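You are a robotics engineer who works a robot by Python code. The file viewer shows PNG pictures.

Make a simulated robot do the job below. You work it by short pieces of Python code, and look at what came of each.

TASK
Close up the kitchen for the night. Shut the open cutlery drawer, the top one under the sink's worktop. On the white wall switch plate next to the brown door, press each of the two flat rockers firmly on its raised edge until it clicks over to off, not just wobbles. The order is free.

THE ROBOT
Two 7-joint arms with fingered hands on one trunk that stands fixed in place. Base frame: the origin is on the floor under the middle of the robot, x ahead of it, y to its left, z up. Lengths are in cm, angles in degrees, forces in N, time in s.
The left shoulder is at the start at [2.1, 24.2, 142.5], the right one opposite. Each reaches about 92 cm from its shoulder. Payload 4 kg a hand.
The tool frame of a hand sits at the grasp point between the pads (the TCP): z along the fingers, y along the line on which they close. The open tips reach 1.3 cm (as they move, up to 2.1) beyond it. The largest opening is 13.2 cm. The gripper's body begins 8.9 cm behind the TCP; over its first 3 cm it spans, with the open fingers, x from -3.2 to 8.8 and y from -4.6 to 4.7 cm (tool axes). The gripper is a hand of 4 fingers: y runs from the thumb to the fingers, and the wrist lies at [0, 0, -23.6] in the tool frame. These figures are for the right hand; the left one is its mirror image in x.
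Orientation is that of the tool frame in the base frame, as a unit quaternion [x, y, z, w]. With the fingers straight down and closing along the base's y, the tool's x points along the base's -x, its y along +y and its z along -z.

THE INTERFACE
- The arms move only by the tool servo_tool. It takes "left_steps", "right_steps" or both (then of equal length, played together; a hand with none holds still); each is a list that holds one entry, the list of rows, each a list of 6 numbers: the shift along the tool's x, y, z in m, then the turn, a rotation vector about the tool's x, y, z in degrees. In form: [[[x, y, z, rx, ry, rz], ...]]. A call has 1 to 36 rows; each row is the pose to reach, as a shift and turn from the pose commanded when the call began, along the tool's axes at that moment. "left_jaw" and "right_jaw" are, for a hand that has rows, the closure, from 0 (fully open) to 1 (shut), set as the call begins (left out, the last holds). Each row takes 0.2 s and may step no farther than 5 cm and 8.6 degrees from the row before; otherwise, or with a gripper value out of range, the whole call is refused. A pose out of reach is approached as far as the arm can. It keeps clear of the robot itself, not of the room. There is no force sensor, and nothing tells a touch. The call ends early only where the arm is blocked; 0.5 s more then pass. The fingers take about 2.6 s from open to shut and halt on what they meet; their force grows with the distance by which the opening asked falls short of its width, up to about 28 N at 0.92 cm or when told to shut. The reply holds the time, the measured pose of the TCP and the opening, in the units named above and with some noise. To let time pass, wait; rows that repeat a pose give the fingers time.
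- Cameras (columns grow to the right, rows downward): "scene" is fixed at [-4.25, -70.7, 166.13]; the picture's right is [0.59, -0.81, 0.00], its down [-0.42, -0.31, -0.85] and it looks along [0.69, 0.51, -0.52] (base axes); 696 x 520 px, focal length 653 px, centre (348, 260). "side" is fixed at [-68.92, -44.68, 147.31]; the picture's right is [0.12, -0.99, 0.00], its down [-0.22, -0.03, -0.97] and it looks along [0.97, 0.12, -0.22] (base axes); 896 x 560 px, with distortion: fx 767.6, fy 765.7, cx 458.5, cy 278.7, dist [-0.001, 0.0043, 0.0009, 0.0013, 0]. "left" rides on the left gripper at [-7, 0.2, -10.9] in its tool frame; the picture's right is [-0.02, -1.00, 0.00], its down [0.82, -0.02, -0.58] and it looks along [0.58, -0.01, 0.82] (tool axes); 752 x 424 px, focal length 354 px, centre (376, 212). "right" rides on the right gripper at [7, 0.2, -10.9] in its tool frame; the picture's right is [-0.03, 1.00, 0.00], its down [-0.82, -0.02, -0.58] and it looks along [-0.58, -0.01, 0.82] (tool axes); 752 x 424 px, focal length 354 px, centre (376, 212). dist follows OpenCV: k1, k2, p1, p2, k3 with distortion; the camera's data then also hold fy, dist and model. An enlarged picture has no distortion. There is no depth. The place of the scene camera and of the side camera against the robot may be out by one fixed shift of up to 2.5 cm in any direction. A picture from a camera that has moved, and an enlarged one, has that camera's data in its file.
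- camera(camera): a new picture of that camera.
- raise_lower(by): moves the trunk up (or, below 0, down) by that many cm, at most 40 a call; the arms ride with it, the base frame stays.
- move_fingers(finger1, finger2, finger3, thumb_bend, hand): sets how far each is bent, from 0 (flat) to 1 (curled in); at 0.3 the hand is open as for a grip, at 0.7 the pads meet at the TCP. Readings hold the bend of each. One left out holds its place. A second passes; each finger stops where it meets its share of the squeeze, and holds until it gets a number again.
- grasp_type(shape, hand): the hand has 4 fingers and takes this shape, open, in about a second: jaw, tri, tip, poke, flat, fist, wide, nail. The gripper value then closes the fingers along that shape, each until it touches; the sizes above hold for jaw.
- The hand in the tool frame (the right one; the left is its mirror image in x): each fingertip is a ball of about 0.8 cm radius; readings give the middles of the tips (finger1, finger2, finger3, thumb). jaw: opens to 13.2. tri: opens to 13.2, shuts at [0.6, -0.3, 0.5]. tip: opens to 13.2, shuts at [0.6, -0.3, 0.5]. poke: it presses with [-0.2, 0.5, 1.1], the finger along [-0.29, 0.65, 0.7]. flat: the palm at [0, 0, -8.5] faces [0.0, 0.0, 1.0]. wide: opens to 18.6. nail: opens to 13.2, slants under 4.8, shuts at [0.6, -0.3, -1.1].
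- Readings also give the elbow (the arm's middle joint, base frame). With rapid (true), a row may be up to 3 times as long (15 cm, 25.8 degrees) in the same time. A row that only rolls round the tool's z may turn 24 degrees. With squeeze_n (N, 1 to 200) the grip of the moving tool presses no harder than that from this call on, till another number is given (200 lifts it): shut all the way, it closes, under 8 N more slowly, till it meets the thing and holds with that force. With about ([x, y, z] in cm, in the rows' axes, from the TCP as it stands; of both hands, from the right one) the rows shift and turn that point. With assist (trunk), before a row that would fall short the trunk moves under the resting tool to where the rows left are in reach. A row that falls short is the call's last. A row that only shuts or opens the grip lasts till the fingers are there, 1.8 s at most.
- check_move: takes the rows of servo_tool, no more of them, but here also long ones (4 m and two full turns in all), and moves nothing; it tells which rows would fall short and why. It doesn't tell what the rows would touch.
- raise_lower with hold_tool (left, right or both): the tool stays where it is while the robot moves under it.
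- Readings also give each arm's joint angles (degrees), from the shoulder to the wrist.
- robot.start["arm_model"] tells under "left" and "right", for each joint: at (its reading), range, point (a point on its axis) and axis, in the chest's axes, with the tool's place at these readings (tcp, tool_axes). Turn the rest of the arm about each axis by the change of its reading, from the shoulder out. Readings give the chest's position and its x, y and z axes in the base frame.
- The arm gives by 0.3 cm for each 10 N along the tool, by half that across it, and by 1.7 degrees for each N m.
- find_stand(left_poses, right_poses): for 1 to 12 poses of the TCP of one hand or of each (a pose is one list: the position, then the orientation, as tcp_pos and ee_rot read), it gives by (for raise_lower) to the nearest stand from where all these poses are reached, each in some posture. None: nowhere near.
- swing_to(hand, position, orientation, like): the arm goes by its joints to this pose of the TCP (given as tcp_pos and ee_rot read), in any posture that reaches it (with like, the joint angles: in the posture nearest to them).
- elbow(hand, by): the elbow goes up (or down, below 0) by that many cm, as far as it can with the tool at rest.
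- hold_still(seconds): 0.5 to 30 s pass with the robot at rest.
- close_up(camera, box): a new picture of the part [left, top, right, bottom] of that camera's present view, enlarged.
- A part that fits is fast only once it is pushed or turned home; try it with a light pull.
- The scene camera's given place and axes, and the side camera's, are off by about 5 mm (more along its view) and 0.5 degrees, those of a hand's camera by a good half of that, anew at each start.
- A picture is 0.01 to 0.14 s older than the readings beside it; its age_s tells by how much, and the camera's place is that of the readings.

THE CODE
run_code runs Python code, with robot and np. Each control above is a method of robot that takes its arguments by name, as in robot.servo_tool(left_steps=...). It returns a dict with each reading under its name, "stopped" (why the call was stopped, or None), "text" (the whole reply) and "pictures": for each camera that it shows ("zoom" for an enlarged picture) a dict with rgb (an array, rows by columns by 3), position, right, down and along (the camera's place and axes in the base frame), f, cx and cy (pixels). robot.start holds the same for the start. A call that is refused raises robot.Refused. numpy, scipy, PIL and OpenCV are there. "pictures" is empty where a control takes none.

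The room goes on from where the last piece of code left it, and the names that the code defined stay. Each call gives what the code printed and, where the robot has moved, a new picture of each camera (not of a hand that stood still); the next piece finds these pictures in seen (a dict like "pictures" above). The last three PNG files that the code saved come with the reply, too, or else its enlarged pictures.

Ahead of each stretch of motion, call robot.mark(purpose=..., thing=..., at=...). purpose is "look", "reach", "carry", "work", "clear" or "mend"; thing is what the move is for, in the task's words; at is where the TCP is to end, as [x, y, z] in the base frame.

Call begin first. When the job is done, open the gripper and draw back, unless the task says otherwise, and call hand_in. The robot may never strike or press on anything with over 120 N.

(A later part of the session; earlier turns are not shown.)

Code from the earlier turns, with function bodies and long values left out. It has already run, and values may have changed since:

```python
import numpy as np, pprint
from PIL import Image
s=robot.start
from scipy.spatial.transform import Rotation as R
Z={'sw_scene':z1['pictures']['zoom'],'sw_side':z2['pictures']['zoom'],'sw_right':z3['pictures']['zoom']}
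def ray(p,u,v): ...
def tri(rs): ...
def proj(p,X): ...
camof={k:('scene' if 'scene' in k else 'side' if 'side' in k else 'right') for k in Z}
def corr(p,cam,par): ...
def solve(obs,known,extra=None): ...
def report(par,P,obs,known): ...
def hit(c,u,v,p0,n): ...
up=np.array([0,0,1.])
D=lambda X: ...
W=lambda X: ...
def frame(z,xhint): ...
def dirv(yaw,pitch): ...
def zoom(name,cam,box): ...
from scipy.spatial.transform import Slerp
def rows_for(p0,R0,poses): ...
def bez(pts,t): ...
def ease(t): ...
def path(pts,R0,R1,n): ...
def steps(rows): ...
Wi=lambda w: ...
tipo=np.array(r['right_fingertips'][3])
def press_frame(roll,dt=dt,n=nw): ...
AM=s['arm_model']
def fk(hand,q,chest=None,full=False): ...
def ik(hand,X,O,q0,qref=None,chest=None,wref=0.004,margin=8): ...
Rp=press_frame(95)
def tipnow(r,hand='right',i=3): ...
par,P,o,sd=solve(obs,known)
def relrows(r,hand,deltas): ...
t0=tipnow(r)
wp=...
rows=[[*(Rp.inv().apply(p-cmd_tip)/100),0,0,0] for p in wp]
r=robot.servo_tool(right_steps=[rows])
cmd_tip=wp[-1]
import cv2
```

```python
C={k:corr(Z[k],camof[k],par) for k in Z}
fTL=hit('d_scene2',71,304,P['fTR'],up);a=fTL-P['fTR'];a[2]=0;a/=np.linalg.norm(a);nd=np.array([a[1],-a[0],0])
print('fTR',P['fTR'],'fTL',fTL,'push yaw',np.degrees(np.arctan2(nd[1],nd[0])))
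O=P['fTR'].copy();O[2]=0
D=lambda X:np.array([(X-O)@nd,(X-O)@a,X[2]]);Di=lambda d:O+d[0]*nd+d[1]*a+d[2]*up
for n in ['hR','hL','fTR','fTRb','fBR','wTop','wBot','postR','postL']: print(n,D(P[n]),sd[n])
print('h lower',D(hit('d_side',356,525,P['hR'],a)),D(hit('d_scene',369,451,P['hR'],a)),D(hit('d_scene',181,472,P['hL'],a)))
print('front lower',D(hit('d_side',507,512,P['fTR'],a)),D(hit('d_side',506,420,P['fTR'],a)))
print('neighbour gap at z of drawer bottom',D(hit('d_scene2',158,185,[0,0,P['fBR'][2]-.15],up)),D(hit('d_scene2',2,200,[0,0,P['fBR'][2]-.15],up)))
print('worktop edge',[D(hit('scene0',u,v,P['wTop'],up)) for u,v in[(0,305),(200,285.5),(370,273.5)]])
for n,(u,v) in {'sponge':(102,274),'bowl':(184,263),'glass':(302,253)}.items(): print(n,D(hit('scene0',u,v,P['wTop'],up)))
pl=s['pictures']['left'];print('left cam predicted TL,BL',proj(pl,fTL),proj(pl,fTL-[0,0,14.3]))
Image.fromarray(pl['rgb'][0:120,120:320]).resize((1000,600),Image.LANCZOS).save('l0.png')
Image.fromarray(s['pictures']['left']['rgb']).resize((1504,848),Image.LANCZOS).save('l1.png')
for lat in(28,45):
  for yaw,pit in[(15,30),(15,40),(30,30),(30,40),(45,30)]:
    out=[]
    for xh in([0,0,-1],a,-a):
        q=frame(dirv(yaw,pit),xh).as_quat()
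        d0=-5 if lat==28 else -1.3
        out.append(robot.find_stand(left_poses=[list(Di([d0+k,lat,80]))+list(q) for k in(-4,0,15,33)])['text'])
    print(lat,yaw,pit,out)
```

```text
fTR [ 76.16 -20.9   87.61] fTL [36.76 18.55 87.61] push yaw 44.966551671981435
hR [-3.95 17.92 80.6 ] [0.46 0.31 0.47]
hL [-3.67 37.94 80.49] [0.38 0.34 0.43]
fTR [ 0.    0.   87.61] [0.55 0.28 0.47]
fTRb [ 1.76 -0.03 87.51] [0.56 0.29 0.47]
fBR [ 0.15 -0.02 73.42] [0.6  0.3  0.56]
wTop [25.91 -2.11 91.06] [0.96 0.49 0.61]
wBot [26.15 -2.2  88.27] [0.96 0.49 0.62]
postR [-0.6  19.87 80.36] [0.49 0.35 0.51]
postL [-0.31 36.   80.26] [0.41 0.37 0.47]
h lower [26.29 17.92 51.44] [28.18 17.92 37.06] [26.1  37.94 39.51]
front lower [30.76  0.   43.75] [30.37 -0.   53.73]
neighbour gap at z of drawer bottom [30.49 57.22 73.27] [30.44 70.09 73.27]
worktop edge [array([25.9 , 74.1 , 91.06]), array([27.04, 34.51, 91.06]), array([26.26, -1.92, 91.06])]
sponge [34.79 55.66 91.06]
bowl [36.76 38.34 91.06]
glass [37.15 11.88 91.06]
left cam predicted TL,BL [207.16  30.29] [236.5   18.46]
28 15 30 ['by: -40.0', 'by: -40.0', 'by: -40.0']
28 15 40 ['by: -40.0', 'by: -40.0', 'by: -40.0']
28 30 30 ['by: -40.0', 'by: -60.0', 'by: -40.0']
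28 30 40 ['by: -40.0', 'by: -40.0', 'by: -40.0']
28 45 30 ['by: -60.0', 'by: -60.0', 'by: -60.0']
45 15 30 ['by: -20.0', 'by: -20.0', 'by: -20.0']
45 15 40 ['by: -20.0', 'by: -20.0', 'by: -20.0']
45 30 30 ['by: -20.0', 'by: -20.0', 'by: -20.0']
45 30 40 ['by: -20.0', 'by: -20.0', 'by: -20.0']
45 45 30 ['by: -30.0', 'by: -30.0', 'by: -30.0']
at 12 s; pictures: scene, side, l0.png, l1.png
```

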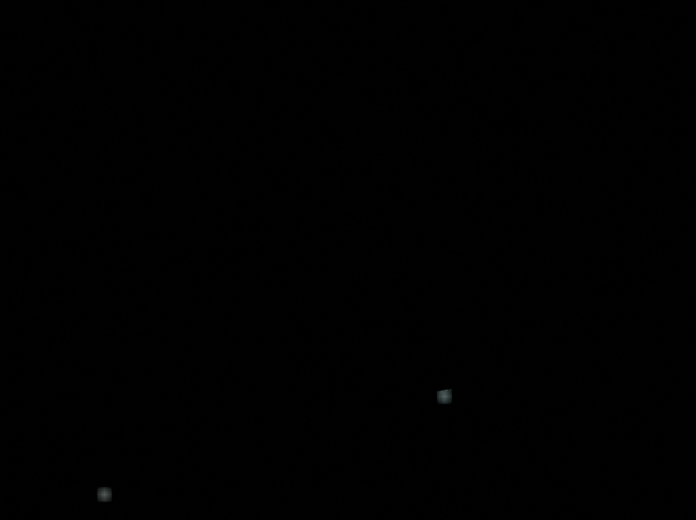

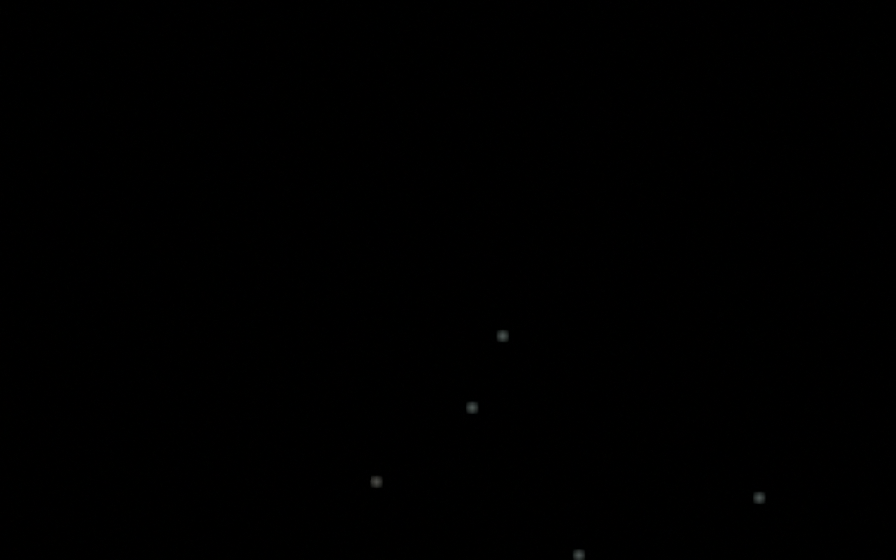

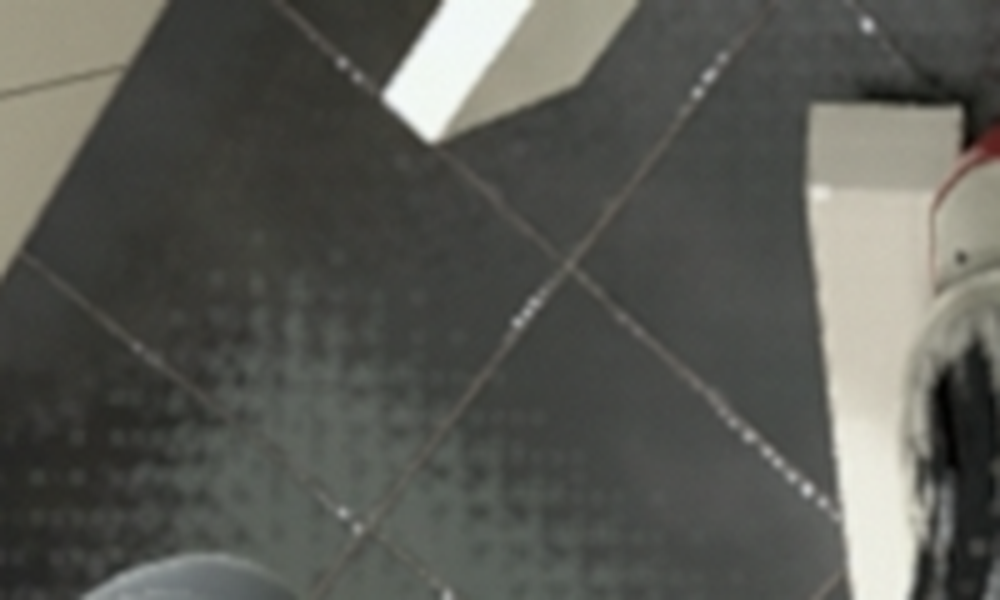

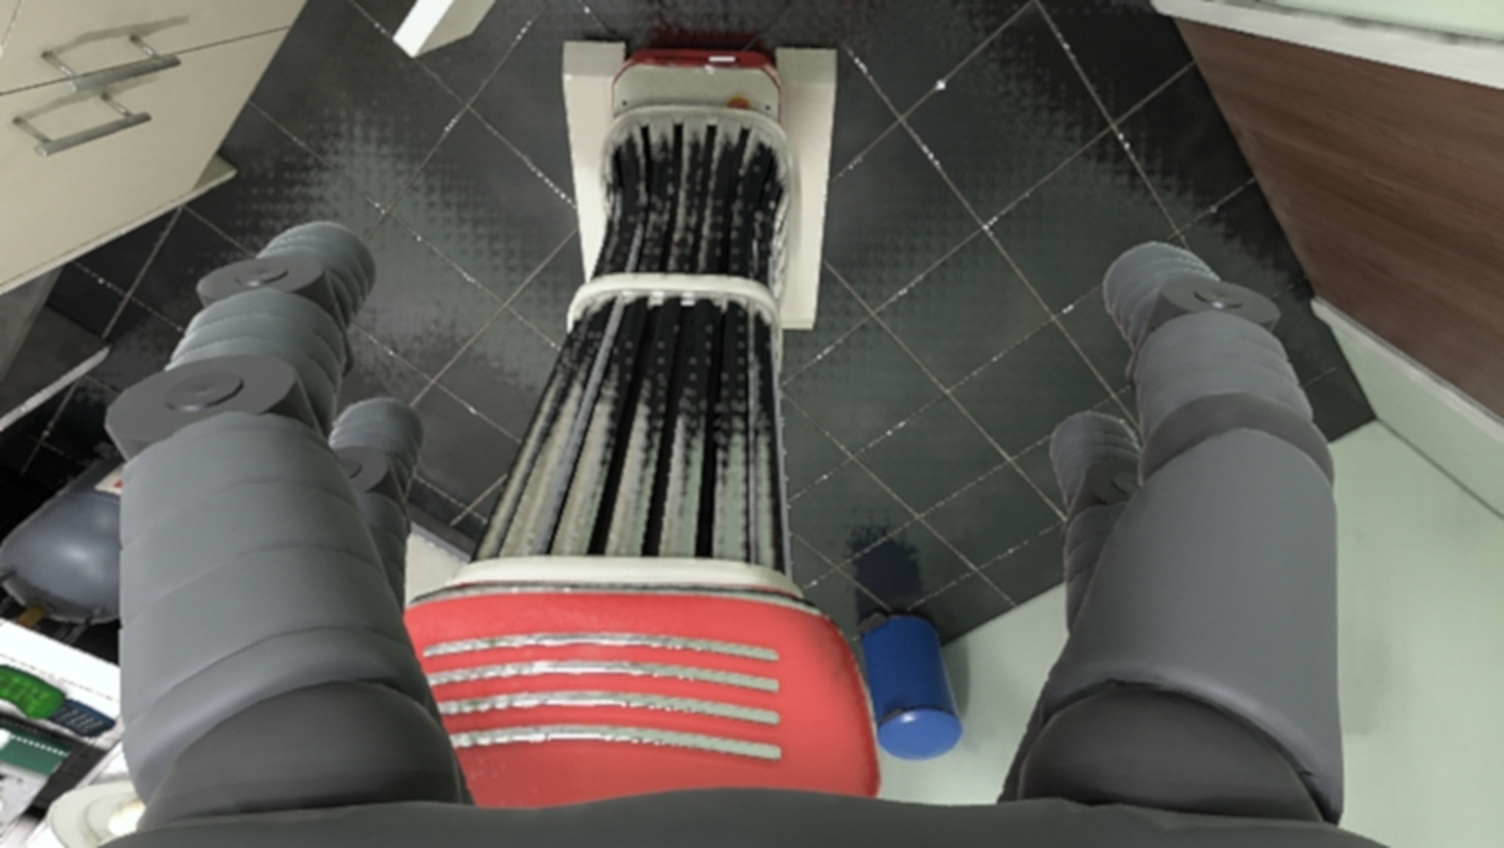

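```python
wp=[Wi(w) for w in([82.0,-6.4,126.35],[79.5,-6.4,126.2],[76,-6.4,125.5],[72.5,-6.4,124.3],[70,-6.4,123.2],[69,-6.4,122.7])]
rows=[[*(Rp.inv().apply(p-cmd_tip)/100),0,0,0] for p in wp]
chk=robot.check_move(right_steps=[rows])['text'];print(chk)
if 'every row' in chk:
    robot.mark(purpose='clear',thing='wall switch rockers',at=list(map(float,wp[-1]-Rp.apply(tipo))))
    r=robot.servo_tool(right_steps=[rows]);print(r['text']);print(W(tipnow(r)))
ql=np.array(r['left_joint angles']);rg=np.array(AM['left']['range'])
for by in(-20,-25):
  ch=(np.array(s['chest position'])+[0,0,by],np.array(s['chest axes']))
  for yaw,pit in[(20,35),(30,35)]:
    for nm,xh in(('cam up',[0,0,-1]),('cam right',a),('cam left',-a),('cam down',up)):
        Q=frame(dirv(yaw,pit),xh)
        q,e=ik('left',Di([-6,45,80]),Q,ql,chest=ch,margin=10)
        q2,e2=ik('left',Di([31,45,80]),Q,q,chest=ch,margin=10)
        print(by,yaw,pit,nm,q.round(),round(e,1),round(np.linalg.norm(q-ql)),fk('left',q,ch,True)[2][3].round(),fk('left',q,ch,True)[2][5].round(),'|',q2.round(),round(e2,1),fk('left',q2,ch,True)[2][3].round())
```

```text
every row is in reach
right fingertips at the last pose, as now bent (base frame): [[42.3, -50.0, 125.1], [40.2, -52.9, 124.8], [39.8, -52.4, 122.6], [44.1, -53.2, 122.8]]
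clock: 13.4
left_tcp_pos: [39.12, -7.77, 138.46]
left_ee_rot: [0.001, 1.0, 0.0, -0.001]
left_opening: 13.2
left_shape: jaw
left_bend: [0.3, 0.3, 0.3, 0.3]
left_fingertips: [[-1.79, 7.39, 0.51], [1.85, 7.35, 0.54], [1.81, -7.45, 0.43], [-1.76, -7.41, 0.46]]
left_joint angles: [108.8, 4.4, -79.0, 89.4, -71.0, 102.0, -1.1]
left_elbow: [35.04, 23.96, 154.43]
right_tcp_pos: [43.46, -52.99, 122.83]
right_ee_rot: [0.721, 0.341, 0.303, 0.521]
right_opening: 0.0
right_shape: poke
right_bend: [0.8, 0.81, 0.8, 0.31]
right_fingertips: [[1.76, 1.17, -3.37], [-1.79, 1.08, -3.36], [-1.81, -1.08, -3.34], [0.05, 0.04, 0.55]]
right_joint angles: [-26.3, 116.7, -18.2, 137.3, -7.0, -80.0, 143.0]
right_elbow: [11.47, -56.06, 154.61]
right joints allow a turn about the tool's z of: [50.0, -350.0]
trunk travel left (down, up): [-65.0, 10.5]
chest position: [0.13, 0.01, 142.45]
chest axes: [[1.0, 0.0, -0.0034], [0.0, 1.0, 0.0001], [0.0034, -0.0001, 1.0]]
[ 68.72  -6.59 122.72]
-20 20 35 cam up [  79.   -0. -135.  113. -150.  105.   63.] 0.0 123 [ 36.  22. 113.] [22.  0. 94.] | [  88.   30. -137.   82. -154.   52.   33.] 2.7 [ 34.  40. 119.]
-20 20 35 cam right [  80.   -2. -137.  113. -148.  104.   -9.] 0.0 104 [ 36.  21. 114.] [22.  0. 94.] | [  88.   30. -137.   82. -154.   52.  -42.] 2.7 [ 34.  40. 119.]
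-20 20 35 cam left [  76.    4. -131.  113. -154.  105.  162.] 1.1 195 [ 36.  25. 112.] [23.  0. 94.] | [  88.   30. -137.   82. -154.   52.  138.] 2.7 [ 34.  40. 119.]
-20 20 35 cam down [  80.   -2. -137.  113. -148.  104. -114.] 0.0 153 [ 36.  21. 114.] [22.  0. 94.] | [  88.   30. -137.   82. -154.   52. -147.] 2.7 [ 34.  40. 119.]
-20 30 35 cam up [  80.   -5. -135.  108. -138.  105.   70.] 0.0 118 [ 36.  19. 114.] [23. -3. 94.] | [  86.   27. -137.   81. -154.   60.   41.] 0.2 [ 34.  39. 118.]
-20 30 35 cam right [  82.   -7. -137.  108. -135.  103.   -8.] 0.0 93 [ 36.  18. 115.] [23. -3. 94.] | [  86.   27. -137.   81. -154.   60.  -40.] 0.2 [ 34.  39. 118.]
-20 30 35 cam left [  77.   -1. -131.  107. -142.  105.  162.] 1.7 189 [ 36.  22. 113.] [25. -3. 94.] | [  86.   27. -137.   81. -154.   60.  139.] 0.2 [ 34.  39. 118.]
-20 30 35 cam down [  82.   -7. -137.  108. -135.  103. -107.] 0.0 141 [ 36.  18. 115.] [23. -3. 94.] | [  86.   27. -137.   81. -154.   60. -139.] 0.2 [ 34.  39. 118.]
-25 20 35 cam up [  87.   -2. -134.  120. -142.  105.   67.] 0.0 119 [ 37.  21. 114.] [22.  0. 94.] | [  94.   34. -137.   90. -154.   55.   31.] 1.8 [ 33.  42. 118.]
-25 20 35 cam right [  90.   -5. -137.  120. -139.  102.   -5.] 0.0 96 [ 37.  19. 115.] [22.  0. 94.] | [  94.   34. -137.   90. -154.   55.  -44.] 1.8 [ 33.  42. 118.]
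-25 20 35 cam left [  83.    5. -129.  120. -148.  105.  162.] 1.8 191 [ 37.  25. 111.] [23.  1. 94.] | [  94.   34. -137.   90. -154.   55.  136.] 1.8 [ 33.  42. 118.]
-25 20 35 cam down [  90.   -5. -137.  120. -139.  102. -110.] 0.0 145 [ 37.  19. 115.] [22.  0. 94.] | [  94.   34. -137.   90. -154.   55. -149.] 1.8 [ 33.  42. 118.]
-25 30 35 cam up [  88.   -6. -133.  114. -131.  105.   73.] 0.0 114 [ 37.  18. 114.] [23. -3. 94.] | [  93.   30. -137.   88. -152.   63.   38.] 0.0 [ 34.  40. 117.]
-25 30 35 cam right [  93.  -10. -137.  114. -126.  100.   -4.] 0.0 87 [ 37.  16. 117.] [23. -3. 94.] | [  93.   30. -137.   88. -152.   63.  -43.] 0.0 [ 34.  40. 117.]
-25 30 35 cam left [  85.   -0. -128.  113. -135.  105.  162.] 2.3 185 [ 37.  22. 113.] [25. -3. 94.] | [  93.   30. -137.   88. -152.   63.  137.] 0.0 [ 34.  40. 117.]
-25 30 35 cam down [  93.  -10. -137.  114. -126.  100. -103.] 0.0 134 [ 37.  16. 117.] [23. -3. 94.] | [  93.   30. -137.   88. -152.   63. -142.] 0.0 [ 34.  40. 117.]
at 13 s; pictures: scene, right, side
```

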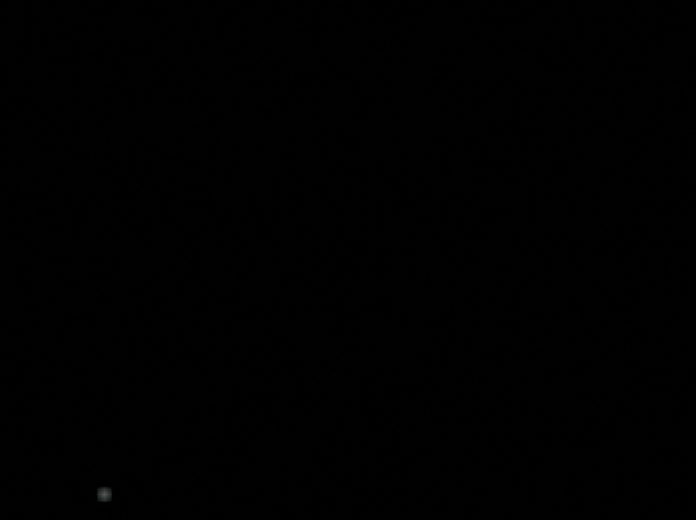

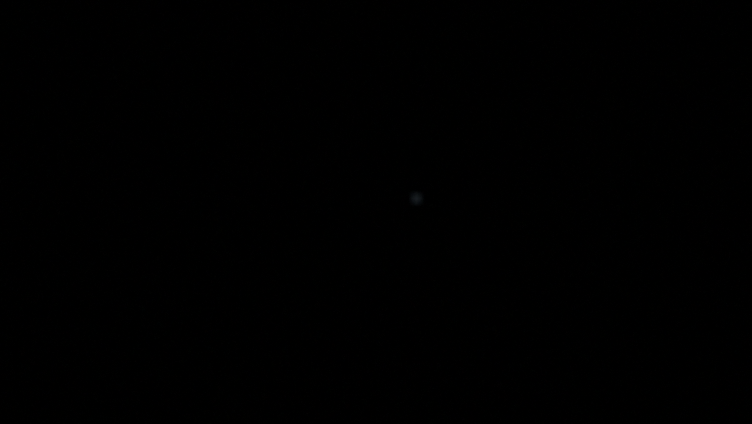

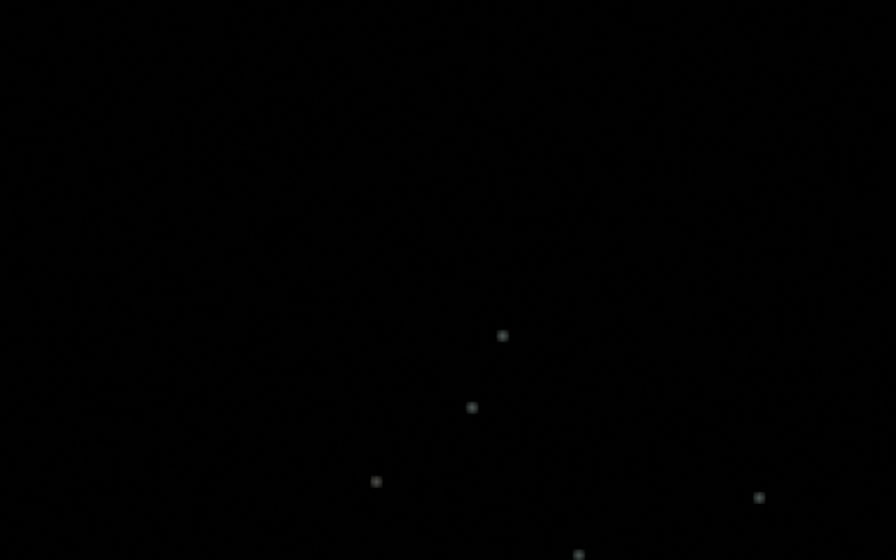

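```python
robot.mark(purpose='reach',thing='open cutlery drawer',at=list(map(float,Di([-5,45,78.5]))))
r=robot.raise_lower(by=-25);print(r['text'])
TL=np.array(r['left_tcp_pos']);RL=R.from_quat(r['left_ee_rot'])
for (y0,p0),(y1,p1) in[((30,42),(30,30)),((20,42),(25,30)),((35,50),(30,30)),((40,45),(40,30)),((10,35),(20,30))]:
    Q0=frame(dirv(y0,p0),dirv(y0+90,0));Q1=frame(dirv(y1,p1),dirv(y1+90,0))
    pre=Di([-5,45,78.5])
    ps=path([TL,Di([-14,43,92]),pre],RL,Q0,20)
    ps2=path([pre,Di([31.5,45,77.5])],Q0,Q1,14)
    rows=rows_for(TL,RL,ps+ps2)
    print(y0,p0,y1,p1,steps(rows),robot.check_move(left_steps=[rows])['text'].split('\n')[0])
```

```text
clock: 17.0
left_tcp_pos: [39.29, -7.85, 113.49]
left_ee_rot: [0.001, 1.0, 0.0, -0.001]
left_opening: 13.2
left_shape: jaw
left_bend: [0.3, 0.3, 0.3, 0.3]
left_fingertips: [[-1.79, 7.39, 0.51], [1.85, 7.35, 0.54], [1.81, -7.45, 0.43], [-1.76, -7.41, 0.46]]
left_joint angles: [110.2, 3.8, -74.6, 92.3, -72.8, 105.1, 3.1]
left_elbow: [37.76, 23.69, 127.93]
right_tcp_pos: [43.71, -53.05, 97.93]
right_ee_rot: [0.721, 0.341, 0.303, 0.521]
right_opening: 0.0
right_shape: poke
right_bend: [0.8, 0.81, 0.8, 0.31]
right_fingertips: [[1.76, 1.17, -3.37], [-1.79, 1.08, -3.36], [-1.81, -1.08, -3.34], [0.05, 0.04, 0.55]]
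right_joint angles: [14.0, 101.4, -45.7, 139.9, -10.3, -77.6, 124.2]
right_elbow: [5.49, -59.29, 122.48]
trunk travel left (down, up): [-40.0, 35.5]
chest position: [1.94, 0.03, 117.44]
chest axes: [[0.9972, 0.0, -0.0747], [0.0, 1.0, 0.0001], [0.0747, -0.0001, 0.9972]]
30 42 30 30 (np.float64(3.438461757302571), np.float64(4.980735101525794)) every row is in reach
20 42 25 30 (np.float64(3.438461757302571), np.float64(5.489068944358205)) every row is in reach
35 50 30 30 (np.float64(3.438461757302571), np.float64(4.429140396356949)) every row is in reach
40 45 40 30 (np.float64(3.438461757302571), np.float64(4.377371870185127)) every row is in reach
10 35 20 30 (np.float64(3.438461757302571), np.float64(6.235345261861412)) left hand would fall short: row 28, 29, 30, 31, 32, 33, 34 (row 28: joint 3, 5 at its end (1 is at the shoulder); short by 1.2 cm and 1.0 degrees; another posture of the arm reaches the last pose; with assist the robot looks for a place from which the rows are in reach)
at 17 s; pictures: scene, right, left, side
```

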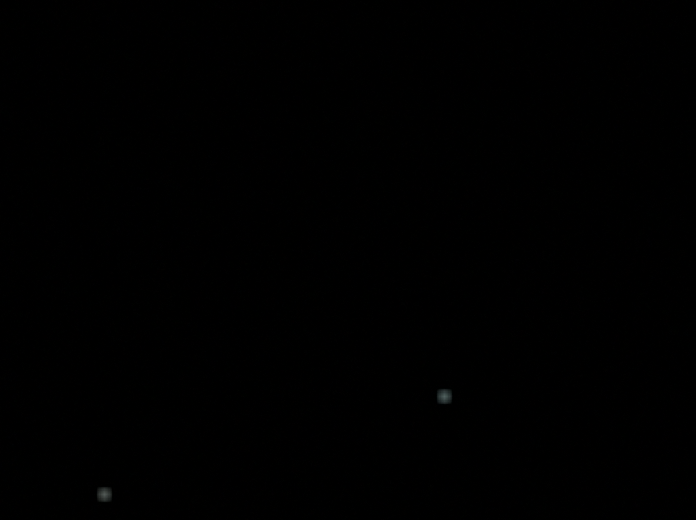

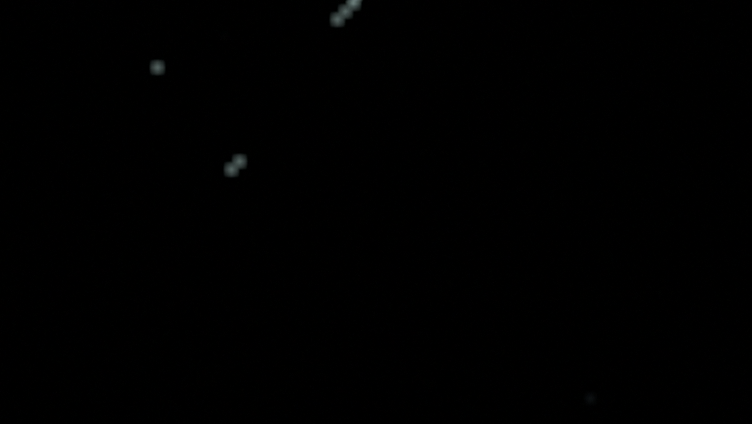

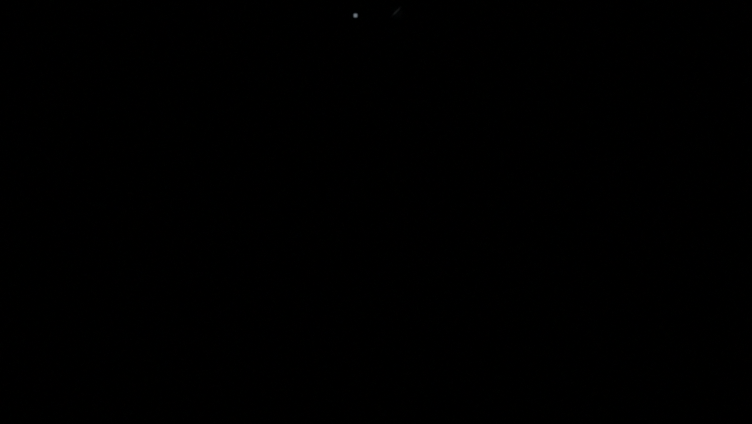

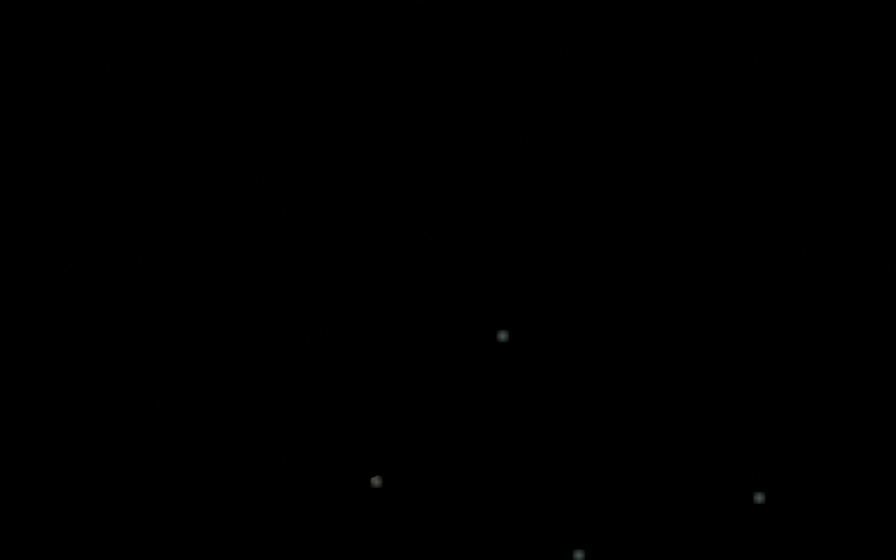

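```python
Q0=frame(dirv(38,42),dirv(128,0));Q1=frame(dirv(38,30),dirv(128,0))
pre=Di([-5,45,78.5])
ps=path([TL,Di([-15,43,88]),pre],RL,Q0,17)
def boxd(X,lo,hi):
    d=D(X);return np.linalg.norm(np.maximum(0,np.maximum(np.array(lo)-d,d-np.array(hi))))
def handpts(opn):
    y=8.2 if opn else 1.6
    pts=[[sx*2.7,sy*y,1.3] for sx in(-1,1) for sy in(-1,1)]+[[sx*2.8,sy*(7 if opn else 5),-4.5] for sx in(-1,1) for sy in(-1,1)]
    pts+=[[sx*3.5,sy*4.7,z] for sx in(-1,1) for sy in(-1,1) for z in(-8.9,-14)]+[[-8.8,sy*2.5,z] for sy in(-1,1) for z in(-8.9,-14)]
    return np.array(pts)
for i,(p,Q) in enumerate(ps):
    X=p+Q.apply(handpts(i<14))
    print(i,D(p),round(min(boxd(x,[0,0,73.4],[30,56,87.6]) for x in X),1),round(min(boxd(x,[-4.6,17.9,79.8],[0,38,81.2]) for x in X),1))
X=Di([29,45,77.5])+Q1.apply(handpts(False));print('end: worktop',min(boxd(x,[26,-2,88.2],[90,150,91.1]) for x in X),'handle',min(boxd(x,[25.8,17.9,79.8],[31,38,81.2]) for x in X))
rows=rows_for(TL,RL,ps);print(steps(rows))
print(robot.check_move(left_steps=[rows+rows_for(TL,RL,path([pre,Di([31.5,45,77.5])],Q0,Q1,14))])['text'])
```

```text
0 [-16.76  35.7  112.12] 25.1 30.2
1 [-16.58  36.28 110.19] 23.4 28.5
2 [-16.33  36.99 107.82] 21.4 26.5
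3 [-15.97  37.79 105.13] 19.1 24.3
4 [-15.51  38.64 102.24] 16.7 21.9
5 [-14.93  39.51  99.25] 14.2 19.4
6 [-14.23  40.37  96.27] 11.7 17.0
7 [-13.42  41.18  93.38] 9.3 14.8
8 [-12.49  41.94  90.66] 7.1 12.7
9 [-11.48  42.62  88.15] 5.0 10.9
10 [-10.41  43.22  85.91] 3.2 9.3
11 [-9.31 43.72 83.94] 1.8 7.9
12 [-8.22 44.13 82.27] 1.0 6.7
13 [-7.2  44.46 80.9 ] 0.2 5.8
14 [-6.29 44.71 79.82] 4.1 3.9
15 [-5.54 44.89 79.03] 3.2 4.0
16 [-5.  45.  78.5] 2.7 4.2
end: worktop 2.8873110174918137 handle 4.37555412243587
(np.float64(3.178850712074616), np.float64(5.417578218979865))
every row is in reach
left fingertips at the last pose, as now bent (base frame): [[70.7, 34.5, 83.9], [68.5, 37.4, 83.9], [62.7, 32.8, 71.0], [64.9, 30.0, 71.0]]
at 17 s; pictures: scene, side
```

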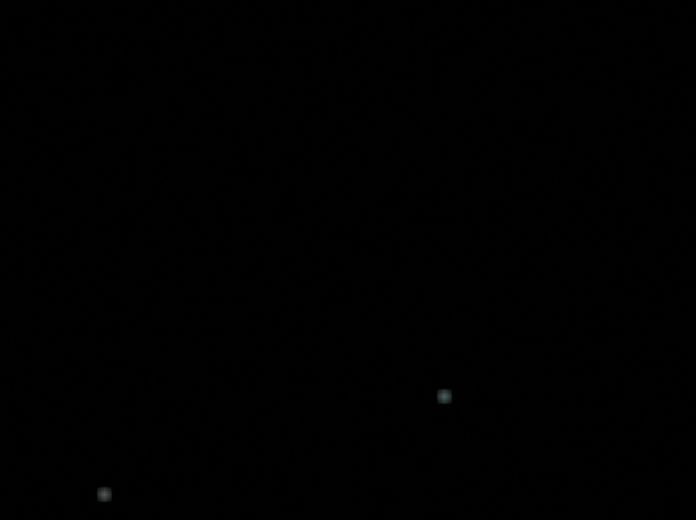

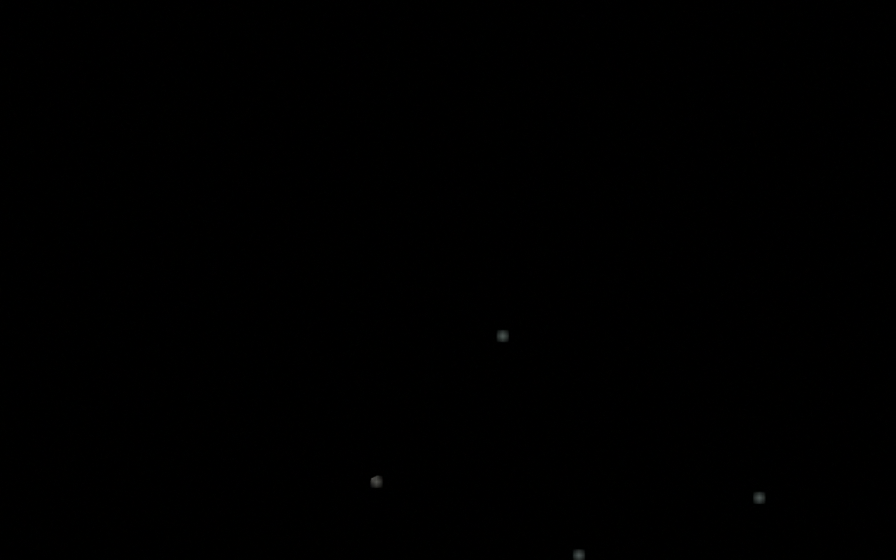

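```python
robot.mark(purpose='reach',thing='open cutlery drawer',at=list(map(float,pre)))
r=robot.servo_tool(left_steps=[rows],left_jaw=1.0);print(r['text'])
print(D(np.array(r['left_tcp_pos'])),[D(tipnow(r,'left',i)) for i in range(4)],D(np.array(r['left_elbow'])))
print(np.degrees((R.from_quat(r['left_ee_rot'])*Q0.inv()).as_rotvec()))
```

```text
clock: 21.6
left_tcp_pos: [40.61, 7.53, 78.42]
left_ee_rot: [0.4, 0.822, 0.364, 0.177]
left_opening: 1.17
left_shape: jaw
left_bend: [0.66, 0.66, 0.66, 0.66]
left_fingertips: [[-1.76, 1.43, 0.71], [1.73, 1.43, 0.63], [1.75, -1.36, 0.44], [-1.78, -1.5, 0.6]]
left_joint angles: [96.6, -6.9, -133.8, 113.7, -119.9, 96.0, -11.5]
left_elbow: [38.85, 17.63, 116.67]
right_tcp_pos: [43.71, -53.05, 97.88]
right_ee_rot: [0.721, 0.342, 0.303, 0.521]
right_opening: 0.0
right_shape: poke
right_bend: [0.8, 0.81, 0.8, 0.31]
right_fingertips: [[1.76, 1.17, -3.37], [-1.79, 1.08, -3.36], [-1.81, -1.08, -3.34], [0.05, 0.04, 0.55]]
right_joint angles: [14.0, 101.4, -45.6, 140.0, -10.3, -77.6, 124.2]
right_elbow: [5.49, -59.29, 122.48]
left joints allow a turn about the tool's z of: [110.0, -200.0]
trunk travel left (down, up): [-40.0, 35.5]
chest position: [2.13, -0.03, 117.38]
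chest axes: [[0.9972, 0.0, -0.0751], [0.0, 1.0, 0.0], [0.0751, 0.0, 0.9972]]
[-5.06 45.23 78.42] [array([-3.8 , 43.31, 79.  ]), array([-3.44, 46.78, 79.06]), array([-5.44, 47.04, 77.12]), array([-5.83, 43.53, 76.91])] [  0.83  53.62 116.67]
[-0.14  0.19  0.11]
at 22 s; pictures: scene, left, side
```

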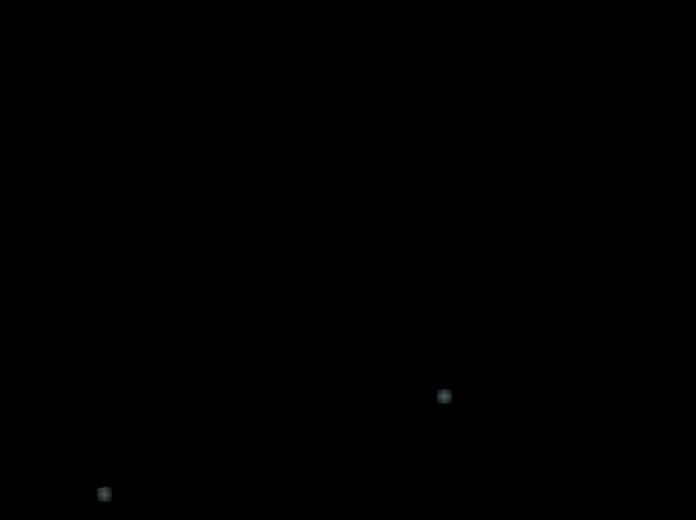

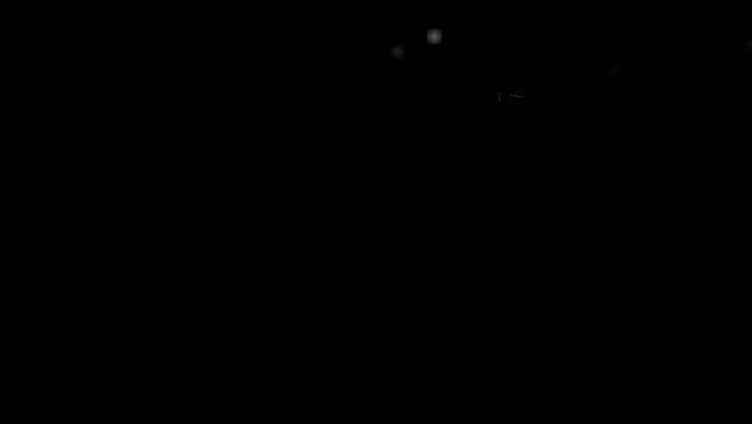

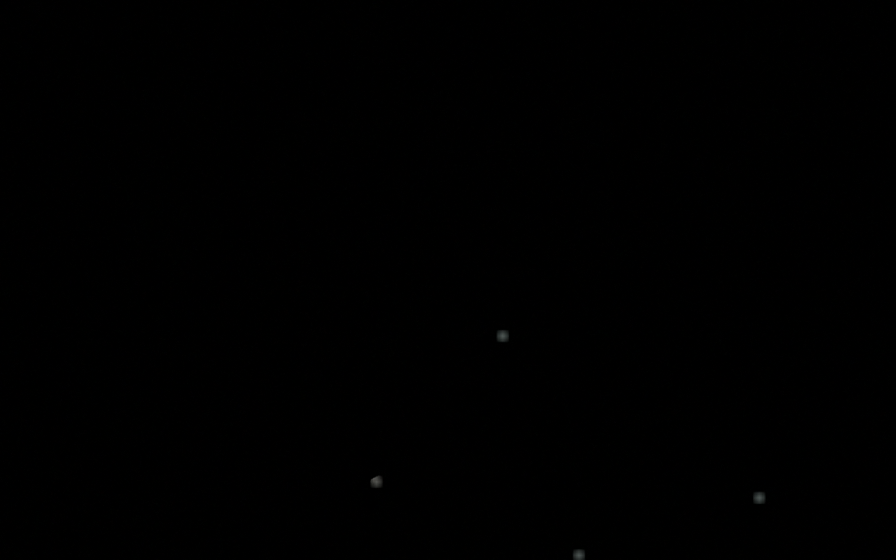

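```python
ds=[-4.0,-3.0,-2.1,-1.1,0.2,1.9,3.9,6.0,8.1,10.2,12.3,14.4,16.5,18.5,20.4,22.1,23.6,24.8,25.7,26.4,26.8]
S=Slerp([0,1],R.concatenate([Q0,Q1]))
def pp(d):
    u=float(np.clip((d+5)/25,0,1));return Di([d,45,78.5-u]),S(u)
cmdL=(pre,Q0)
def push(ds):
    global cmdL,r
    ps=[pp(d) for d in ds]
    r=robot.servo_tool(left_steps=[rows_for(*cmdL,ps)]);cmdL=ps[-1]
    print('stopped',r['stopped'],'cmd',ds[-1],'tcp',D(np.array(r['left_tcp_pos'])),'rot err',np.degrees((R.from_quat(r['left_ee_rot'])*cmdL[1].inv()).as_rotvec()))
    print('tips',[D(tipnow(r,'left',i)) for i in range(4)]);print(r['left_fingertips'],r['left_opening'],r['left_joint angles'],r['chest position'],r['chest axes'][0],'elbow',D(np.array(r['left_elbow'])))
robot.mark(purpose='work',thing='open cutlery drawer',at=list(map(float,pp(28.5)[0])))
push(ds)
```

```text
stopped None cmd 26.8 tcp [26.67 45.26 77.58] rot err [-0.22 -0.15  0.25]
tips [array([27.11, 43.43, 77.84]), array([27.34, 46.95, 77.63]), array([26.96, 46.98, 76.75]), array([26.54, 43.43, 77.07])]
[[-1.77, 0.54, 0.43], [1.75, 0.28, 0.37], [1.74, -0.67, 0.48], [-1.84, -0.41, 0.33]] 0.0 [91.9, 24.4, -136.8, 92.1, -151.7, 79.8, -40.0] [1.99, 0.0, 117.44] [0.9972, 0.0, -0.0743] elbow [ 13.09  68.5  114.1 ]
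at 27 s; pictures: scene, left, side
```

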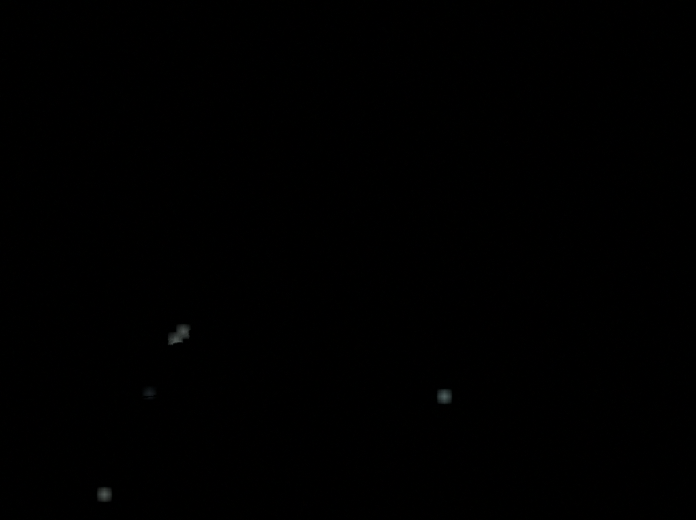

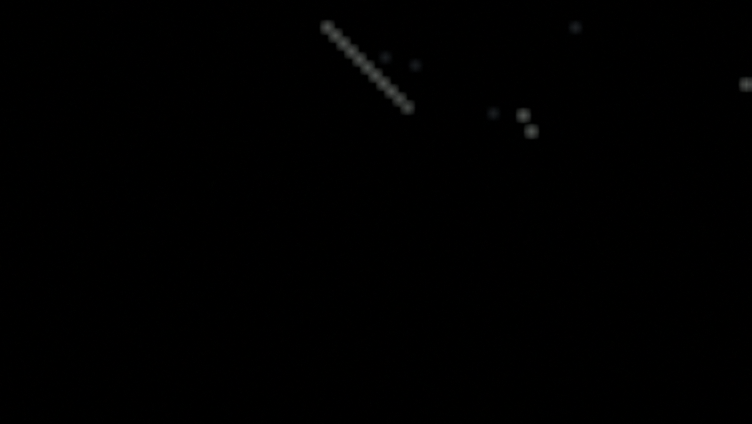

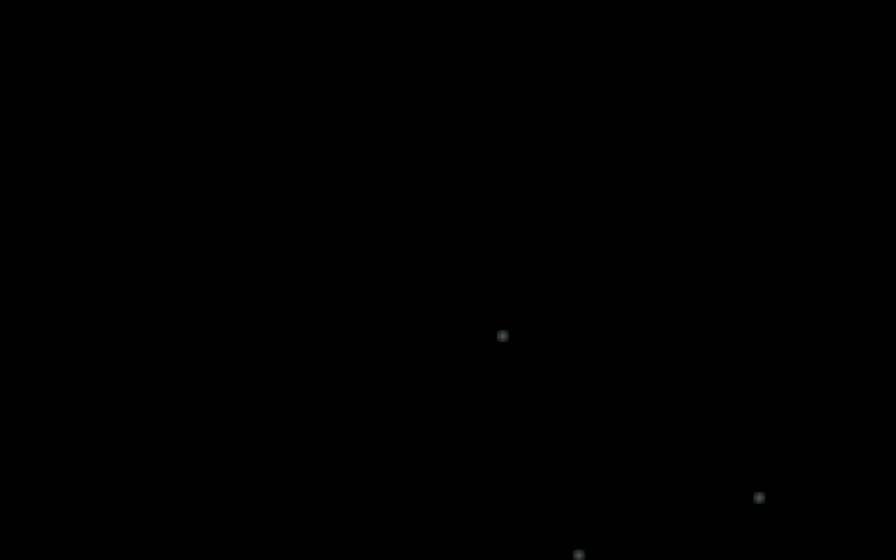

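```python
push([27.4,28.0,28.5,29.0,29.5])
```

```text
stopped None cmd 29.5 tcp [28.63 45.38 77.88] rot err [-0.3   0.04  0.46]
tips [array([29.06, 43.55, 78.14]), array([29.1 , 47.12, 77.89]), array([28.96, 47.07, 76.93]), array([28.5 , 43.54, 77.37])]
[[-1.77, 0.54, 0.43], [1.78, 0.15, 0.23], [1.72, -0.74, 0.6], [-1.84, -0.41, 0.33]] 0.0 [92.3, 25.4, -137.0, 89.7, -151.5, 76.7, -41.7] [1.86, -0.2, 117.53] [0.9973, 0.0001, -0.0728] elbow [ 13.12  69.52 114.4 ]
at 28 s; pictures: scene, left, side
```

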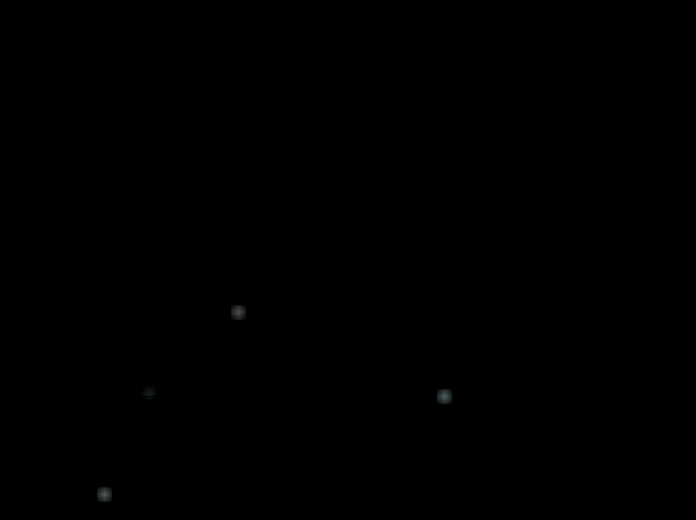

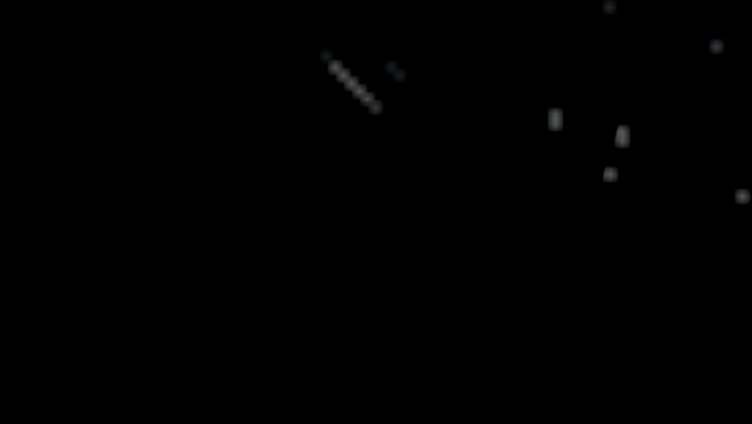

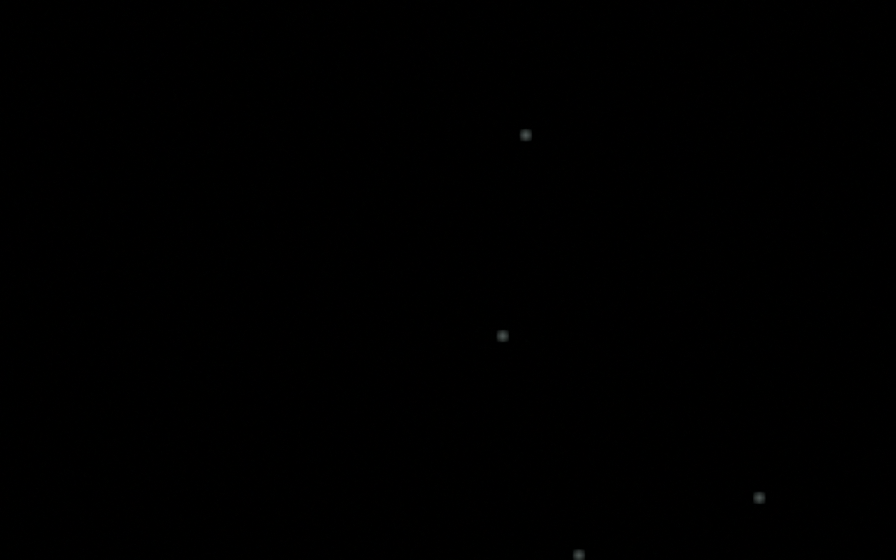

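```python
push([29.8,30.1])
```

```text
stopped None cmd 30.1 tcp [28.7  45.34 78.06] rot err [-0.36  0.14  0.35]
tips [array([28.97, 43.54, 78.1 ]), array([29.03, 47.06, 77.88]), array([28.85, 47.14, 76.84]), array([28.64, 43.45, 77.19])]
[[-1.76, 0.27, 0.39], [1.74, -0.09, 0.2], [1.81, -1.08, 0.56], [-1.88, -0.68, 0.58]] 0.0 [92.3, 25.5, -136.9, 89.4, -151.4, 76.3, -42.0] [1.68, -0.11, 117.52] [0.9974, 0.0001, -0.0717] elbow [ 13.47  69.37 114.03]
at 29 s; pictures: scene, side
```

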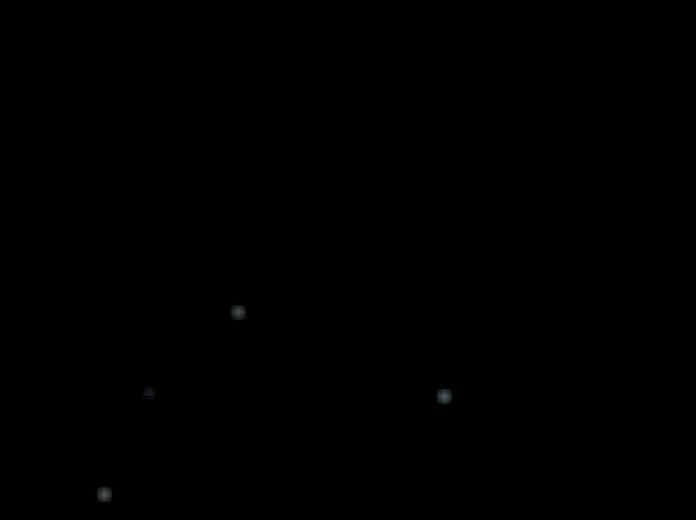

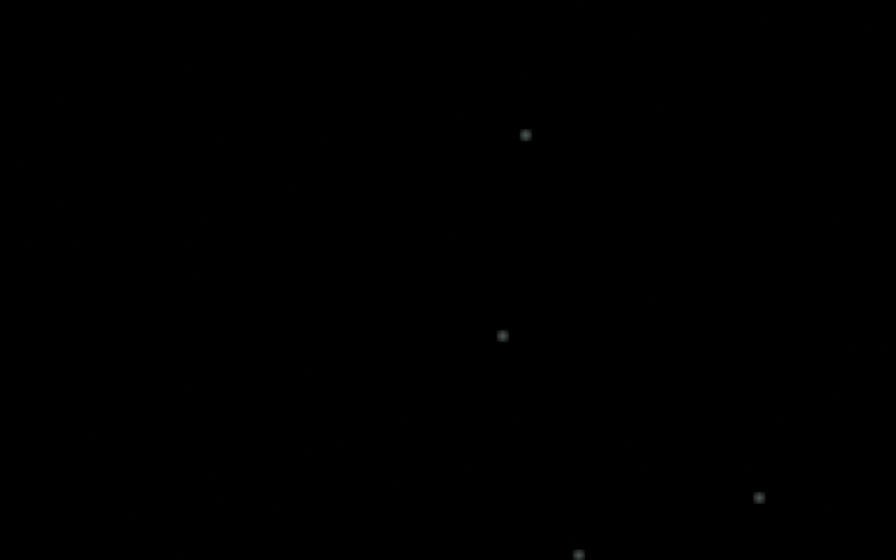

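```python
ps=[pp(d) for d in(28.3,26,23,19.5,16.5,14,12.7,12)]
rows=rows_for(*cmdL,ps);chk=robot.check_move(left_steps=[rows])['text'];print(chk)
if 'every row' in chk:
    robot.mark(purpose='clear',thing='cutlery drawer',at=list(map(float,ps[-1][0])))
    r=robot.servo_tool(left_steps=[rows],left_jaw=0.0);cmdL=ps[-1]
    robot.mark(purpose='clear',thing='wall switch rockers',at=list(map(float,r['right_tcp_pos'])))
    r=robot.grasp_type(shape='jaw',hand='right');print(r['text'])
    print([D(tipnow(r,'left',i)) for i in range(4)],[W(tipnow(r,'right',i)) for i in range(4)])
```

```text
every row is in reach
left fingertips at the last pose, as now bent (base frame): [[54.1, 18.5, 78.0], [51.6, 21.0, 77.8], [51.5, 20.9, 76.8], [53.8, 18.2, 77.1]]
clock: 31.8
left_tcp_pos: [52.83, 19.62, 77.94]
left_ee_rot: [0.386, 0.793, 0.423, 0.207]
left_opening: 13.18
left_shape: jaw
left_bend: [0.3, 0.29, 0.3, 0.29]
left_fingertips: [[-1.79, 7.36, 0.52], [1.8, 7.51, 0.49], [1.79, -7.42, 0.51], [-1.8, -7.46, 0.5]]
left_joint angles: [89.2, 17.3, -131.3, 106.8, -145.8, 97.2, -32.6]
left_elbow: [37.86, 32.59, 112.6]
right_tcp_pos: [43.61, -53.01, 98.02]
right_ee_rot: [0.721, 0.342, 0.303, 0.521]
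right_opening: 13.1
right_shape: jaw
right_bend: [0.31, 0.31, 0.31, 0.31]
right_fingertips: [[1.82, 7.29, 0.57], [-1.83, 7.32, 0.59], [-1.83, -7.29, 0.63], [1.64, -7.13, 0.65]]
right_joint angles: [13.9, 101.1, -45.7, 139.8, -10.5, -77.6, 124.2]
right_elbow: [5.05, -59.42, 122.23]
trunk travel left (down, up): [-40.0, 35.5]
chest position: [2.01, -0.04, 117.54]
chest axes: [[0.9972, 0.0, -0.0741], [0.0, 1.0, 0.0001], [0.0741, -0.0001, 0.9972]]
[array([16.41, 42.84, 83.77]), array([16.9 , 46.39, 83.91]), array([ 8.67, 47.36, 71.49]), array([ 8.2 , 43.8 , 71.47])] [array([ 70.63,  -4.99, 105.  ]), array([ 71.25,  -8.58, 104.73]), array([67.14, -8.1 , 90.71]), array([66.65, -4.69, 91.14])]
at 32 s; pictures: scene, right, left, side
```

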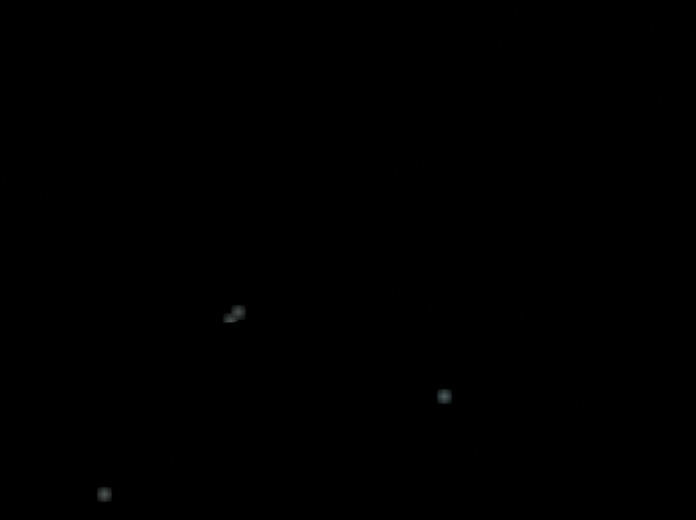

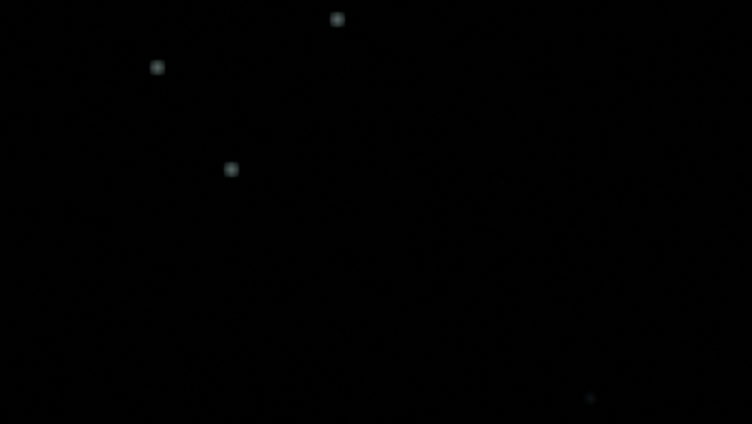

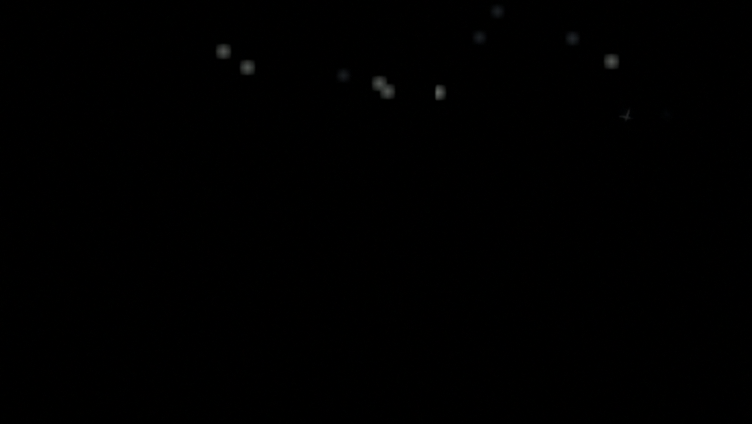

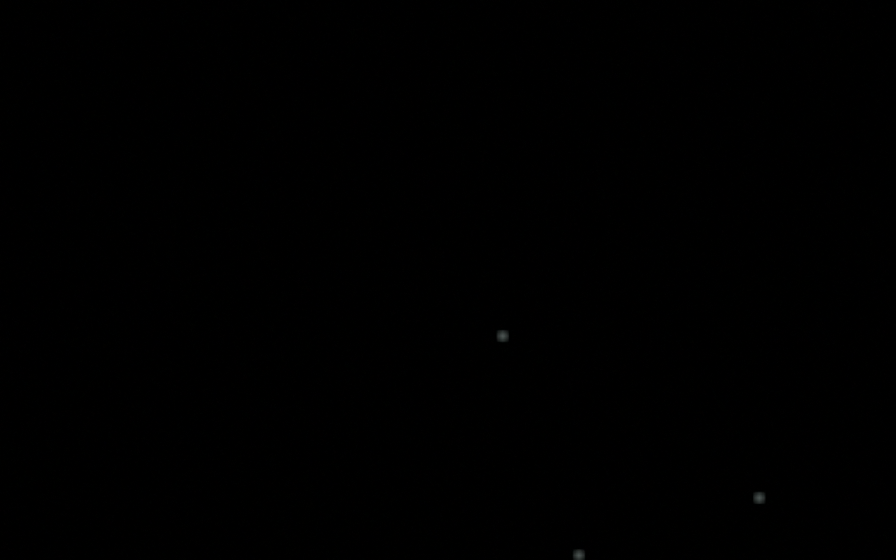

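Request:
hand_in()

```text
Handed in.
```

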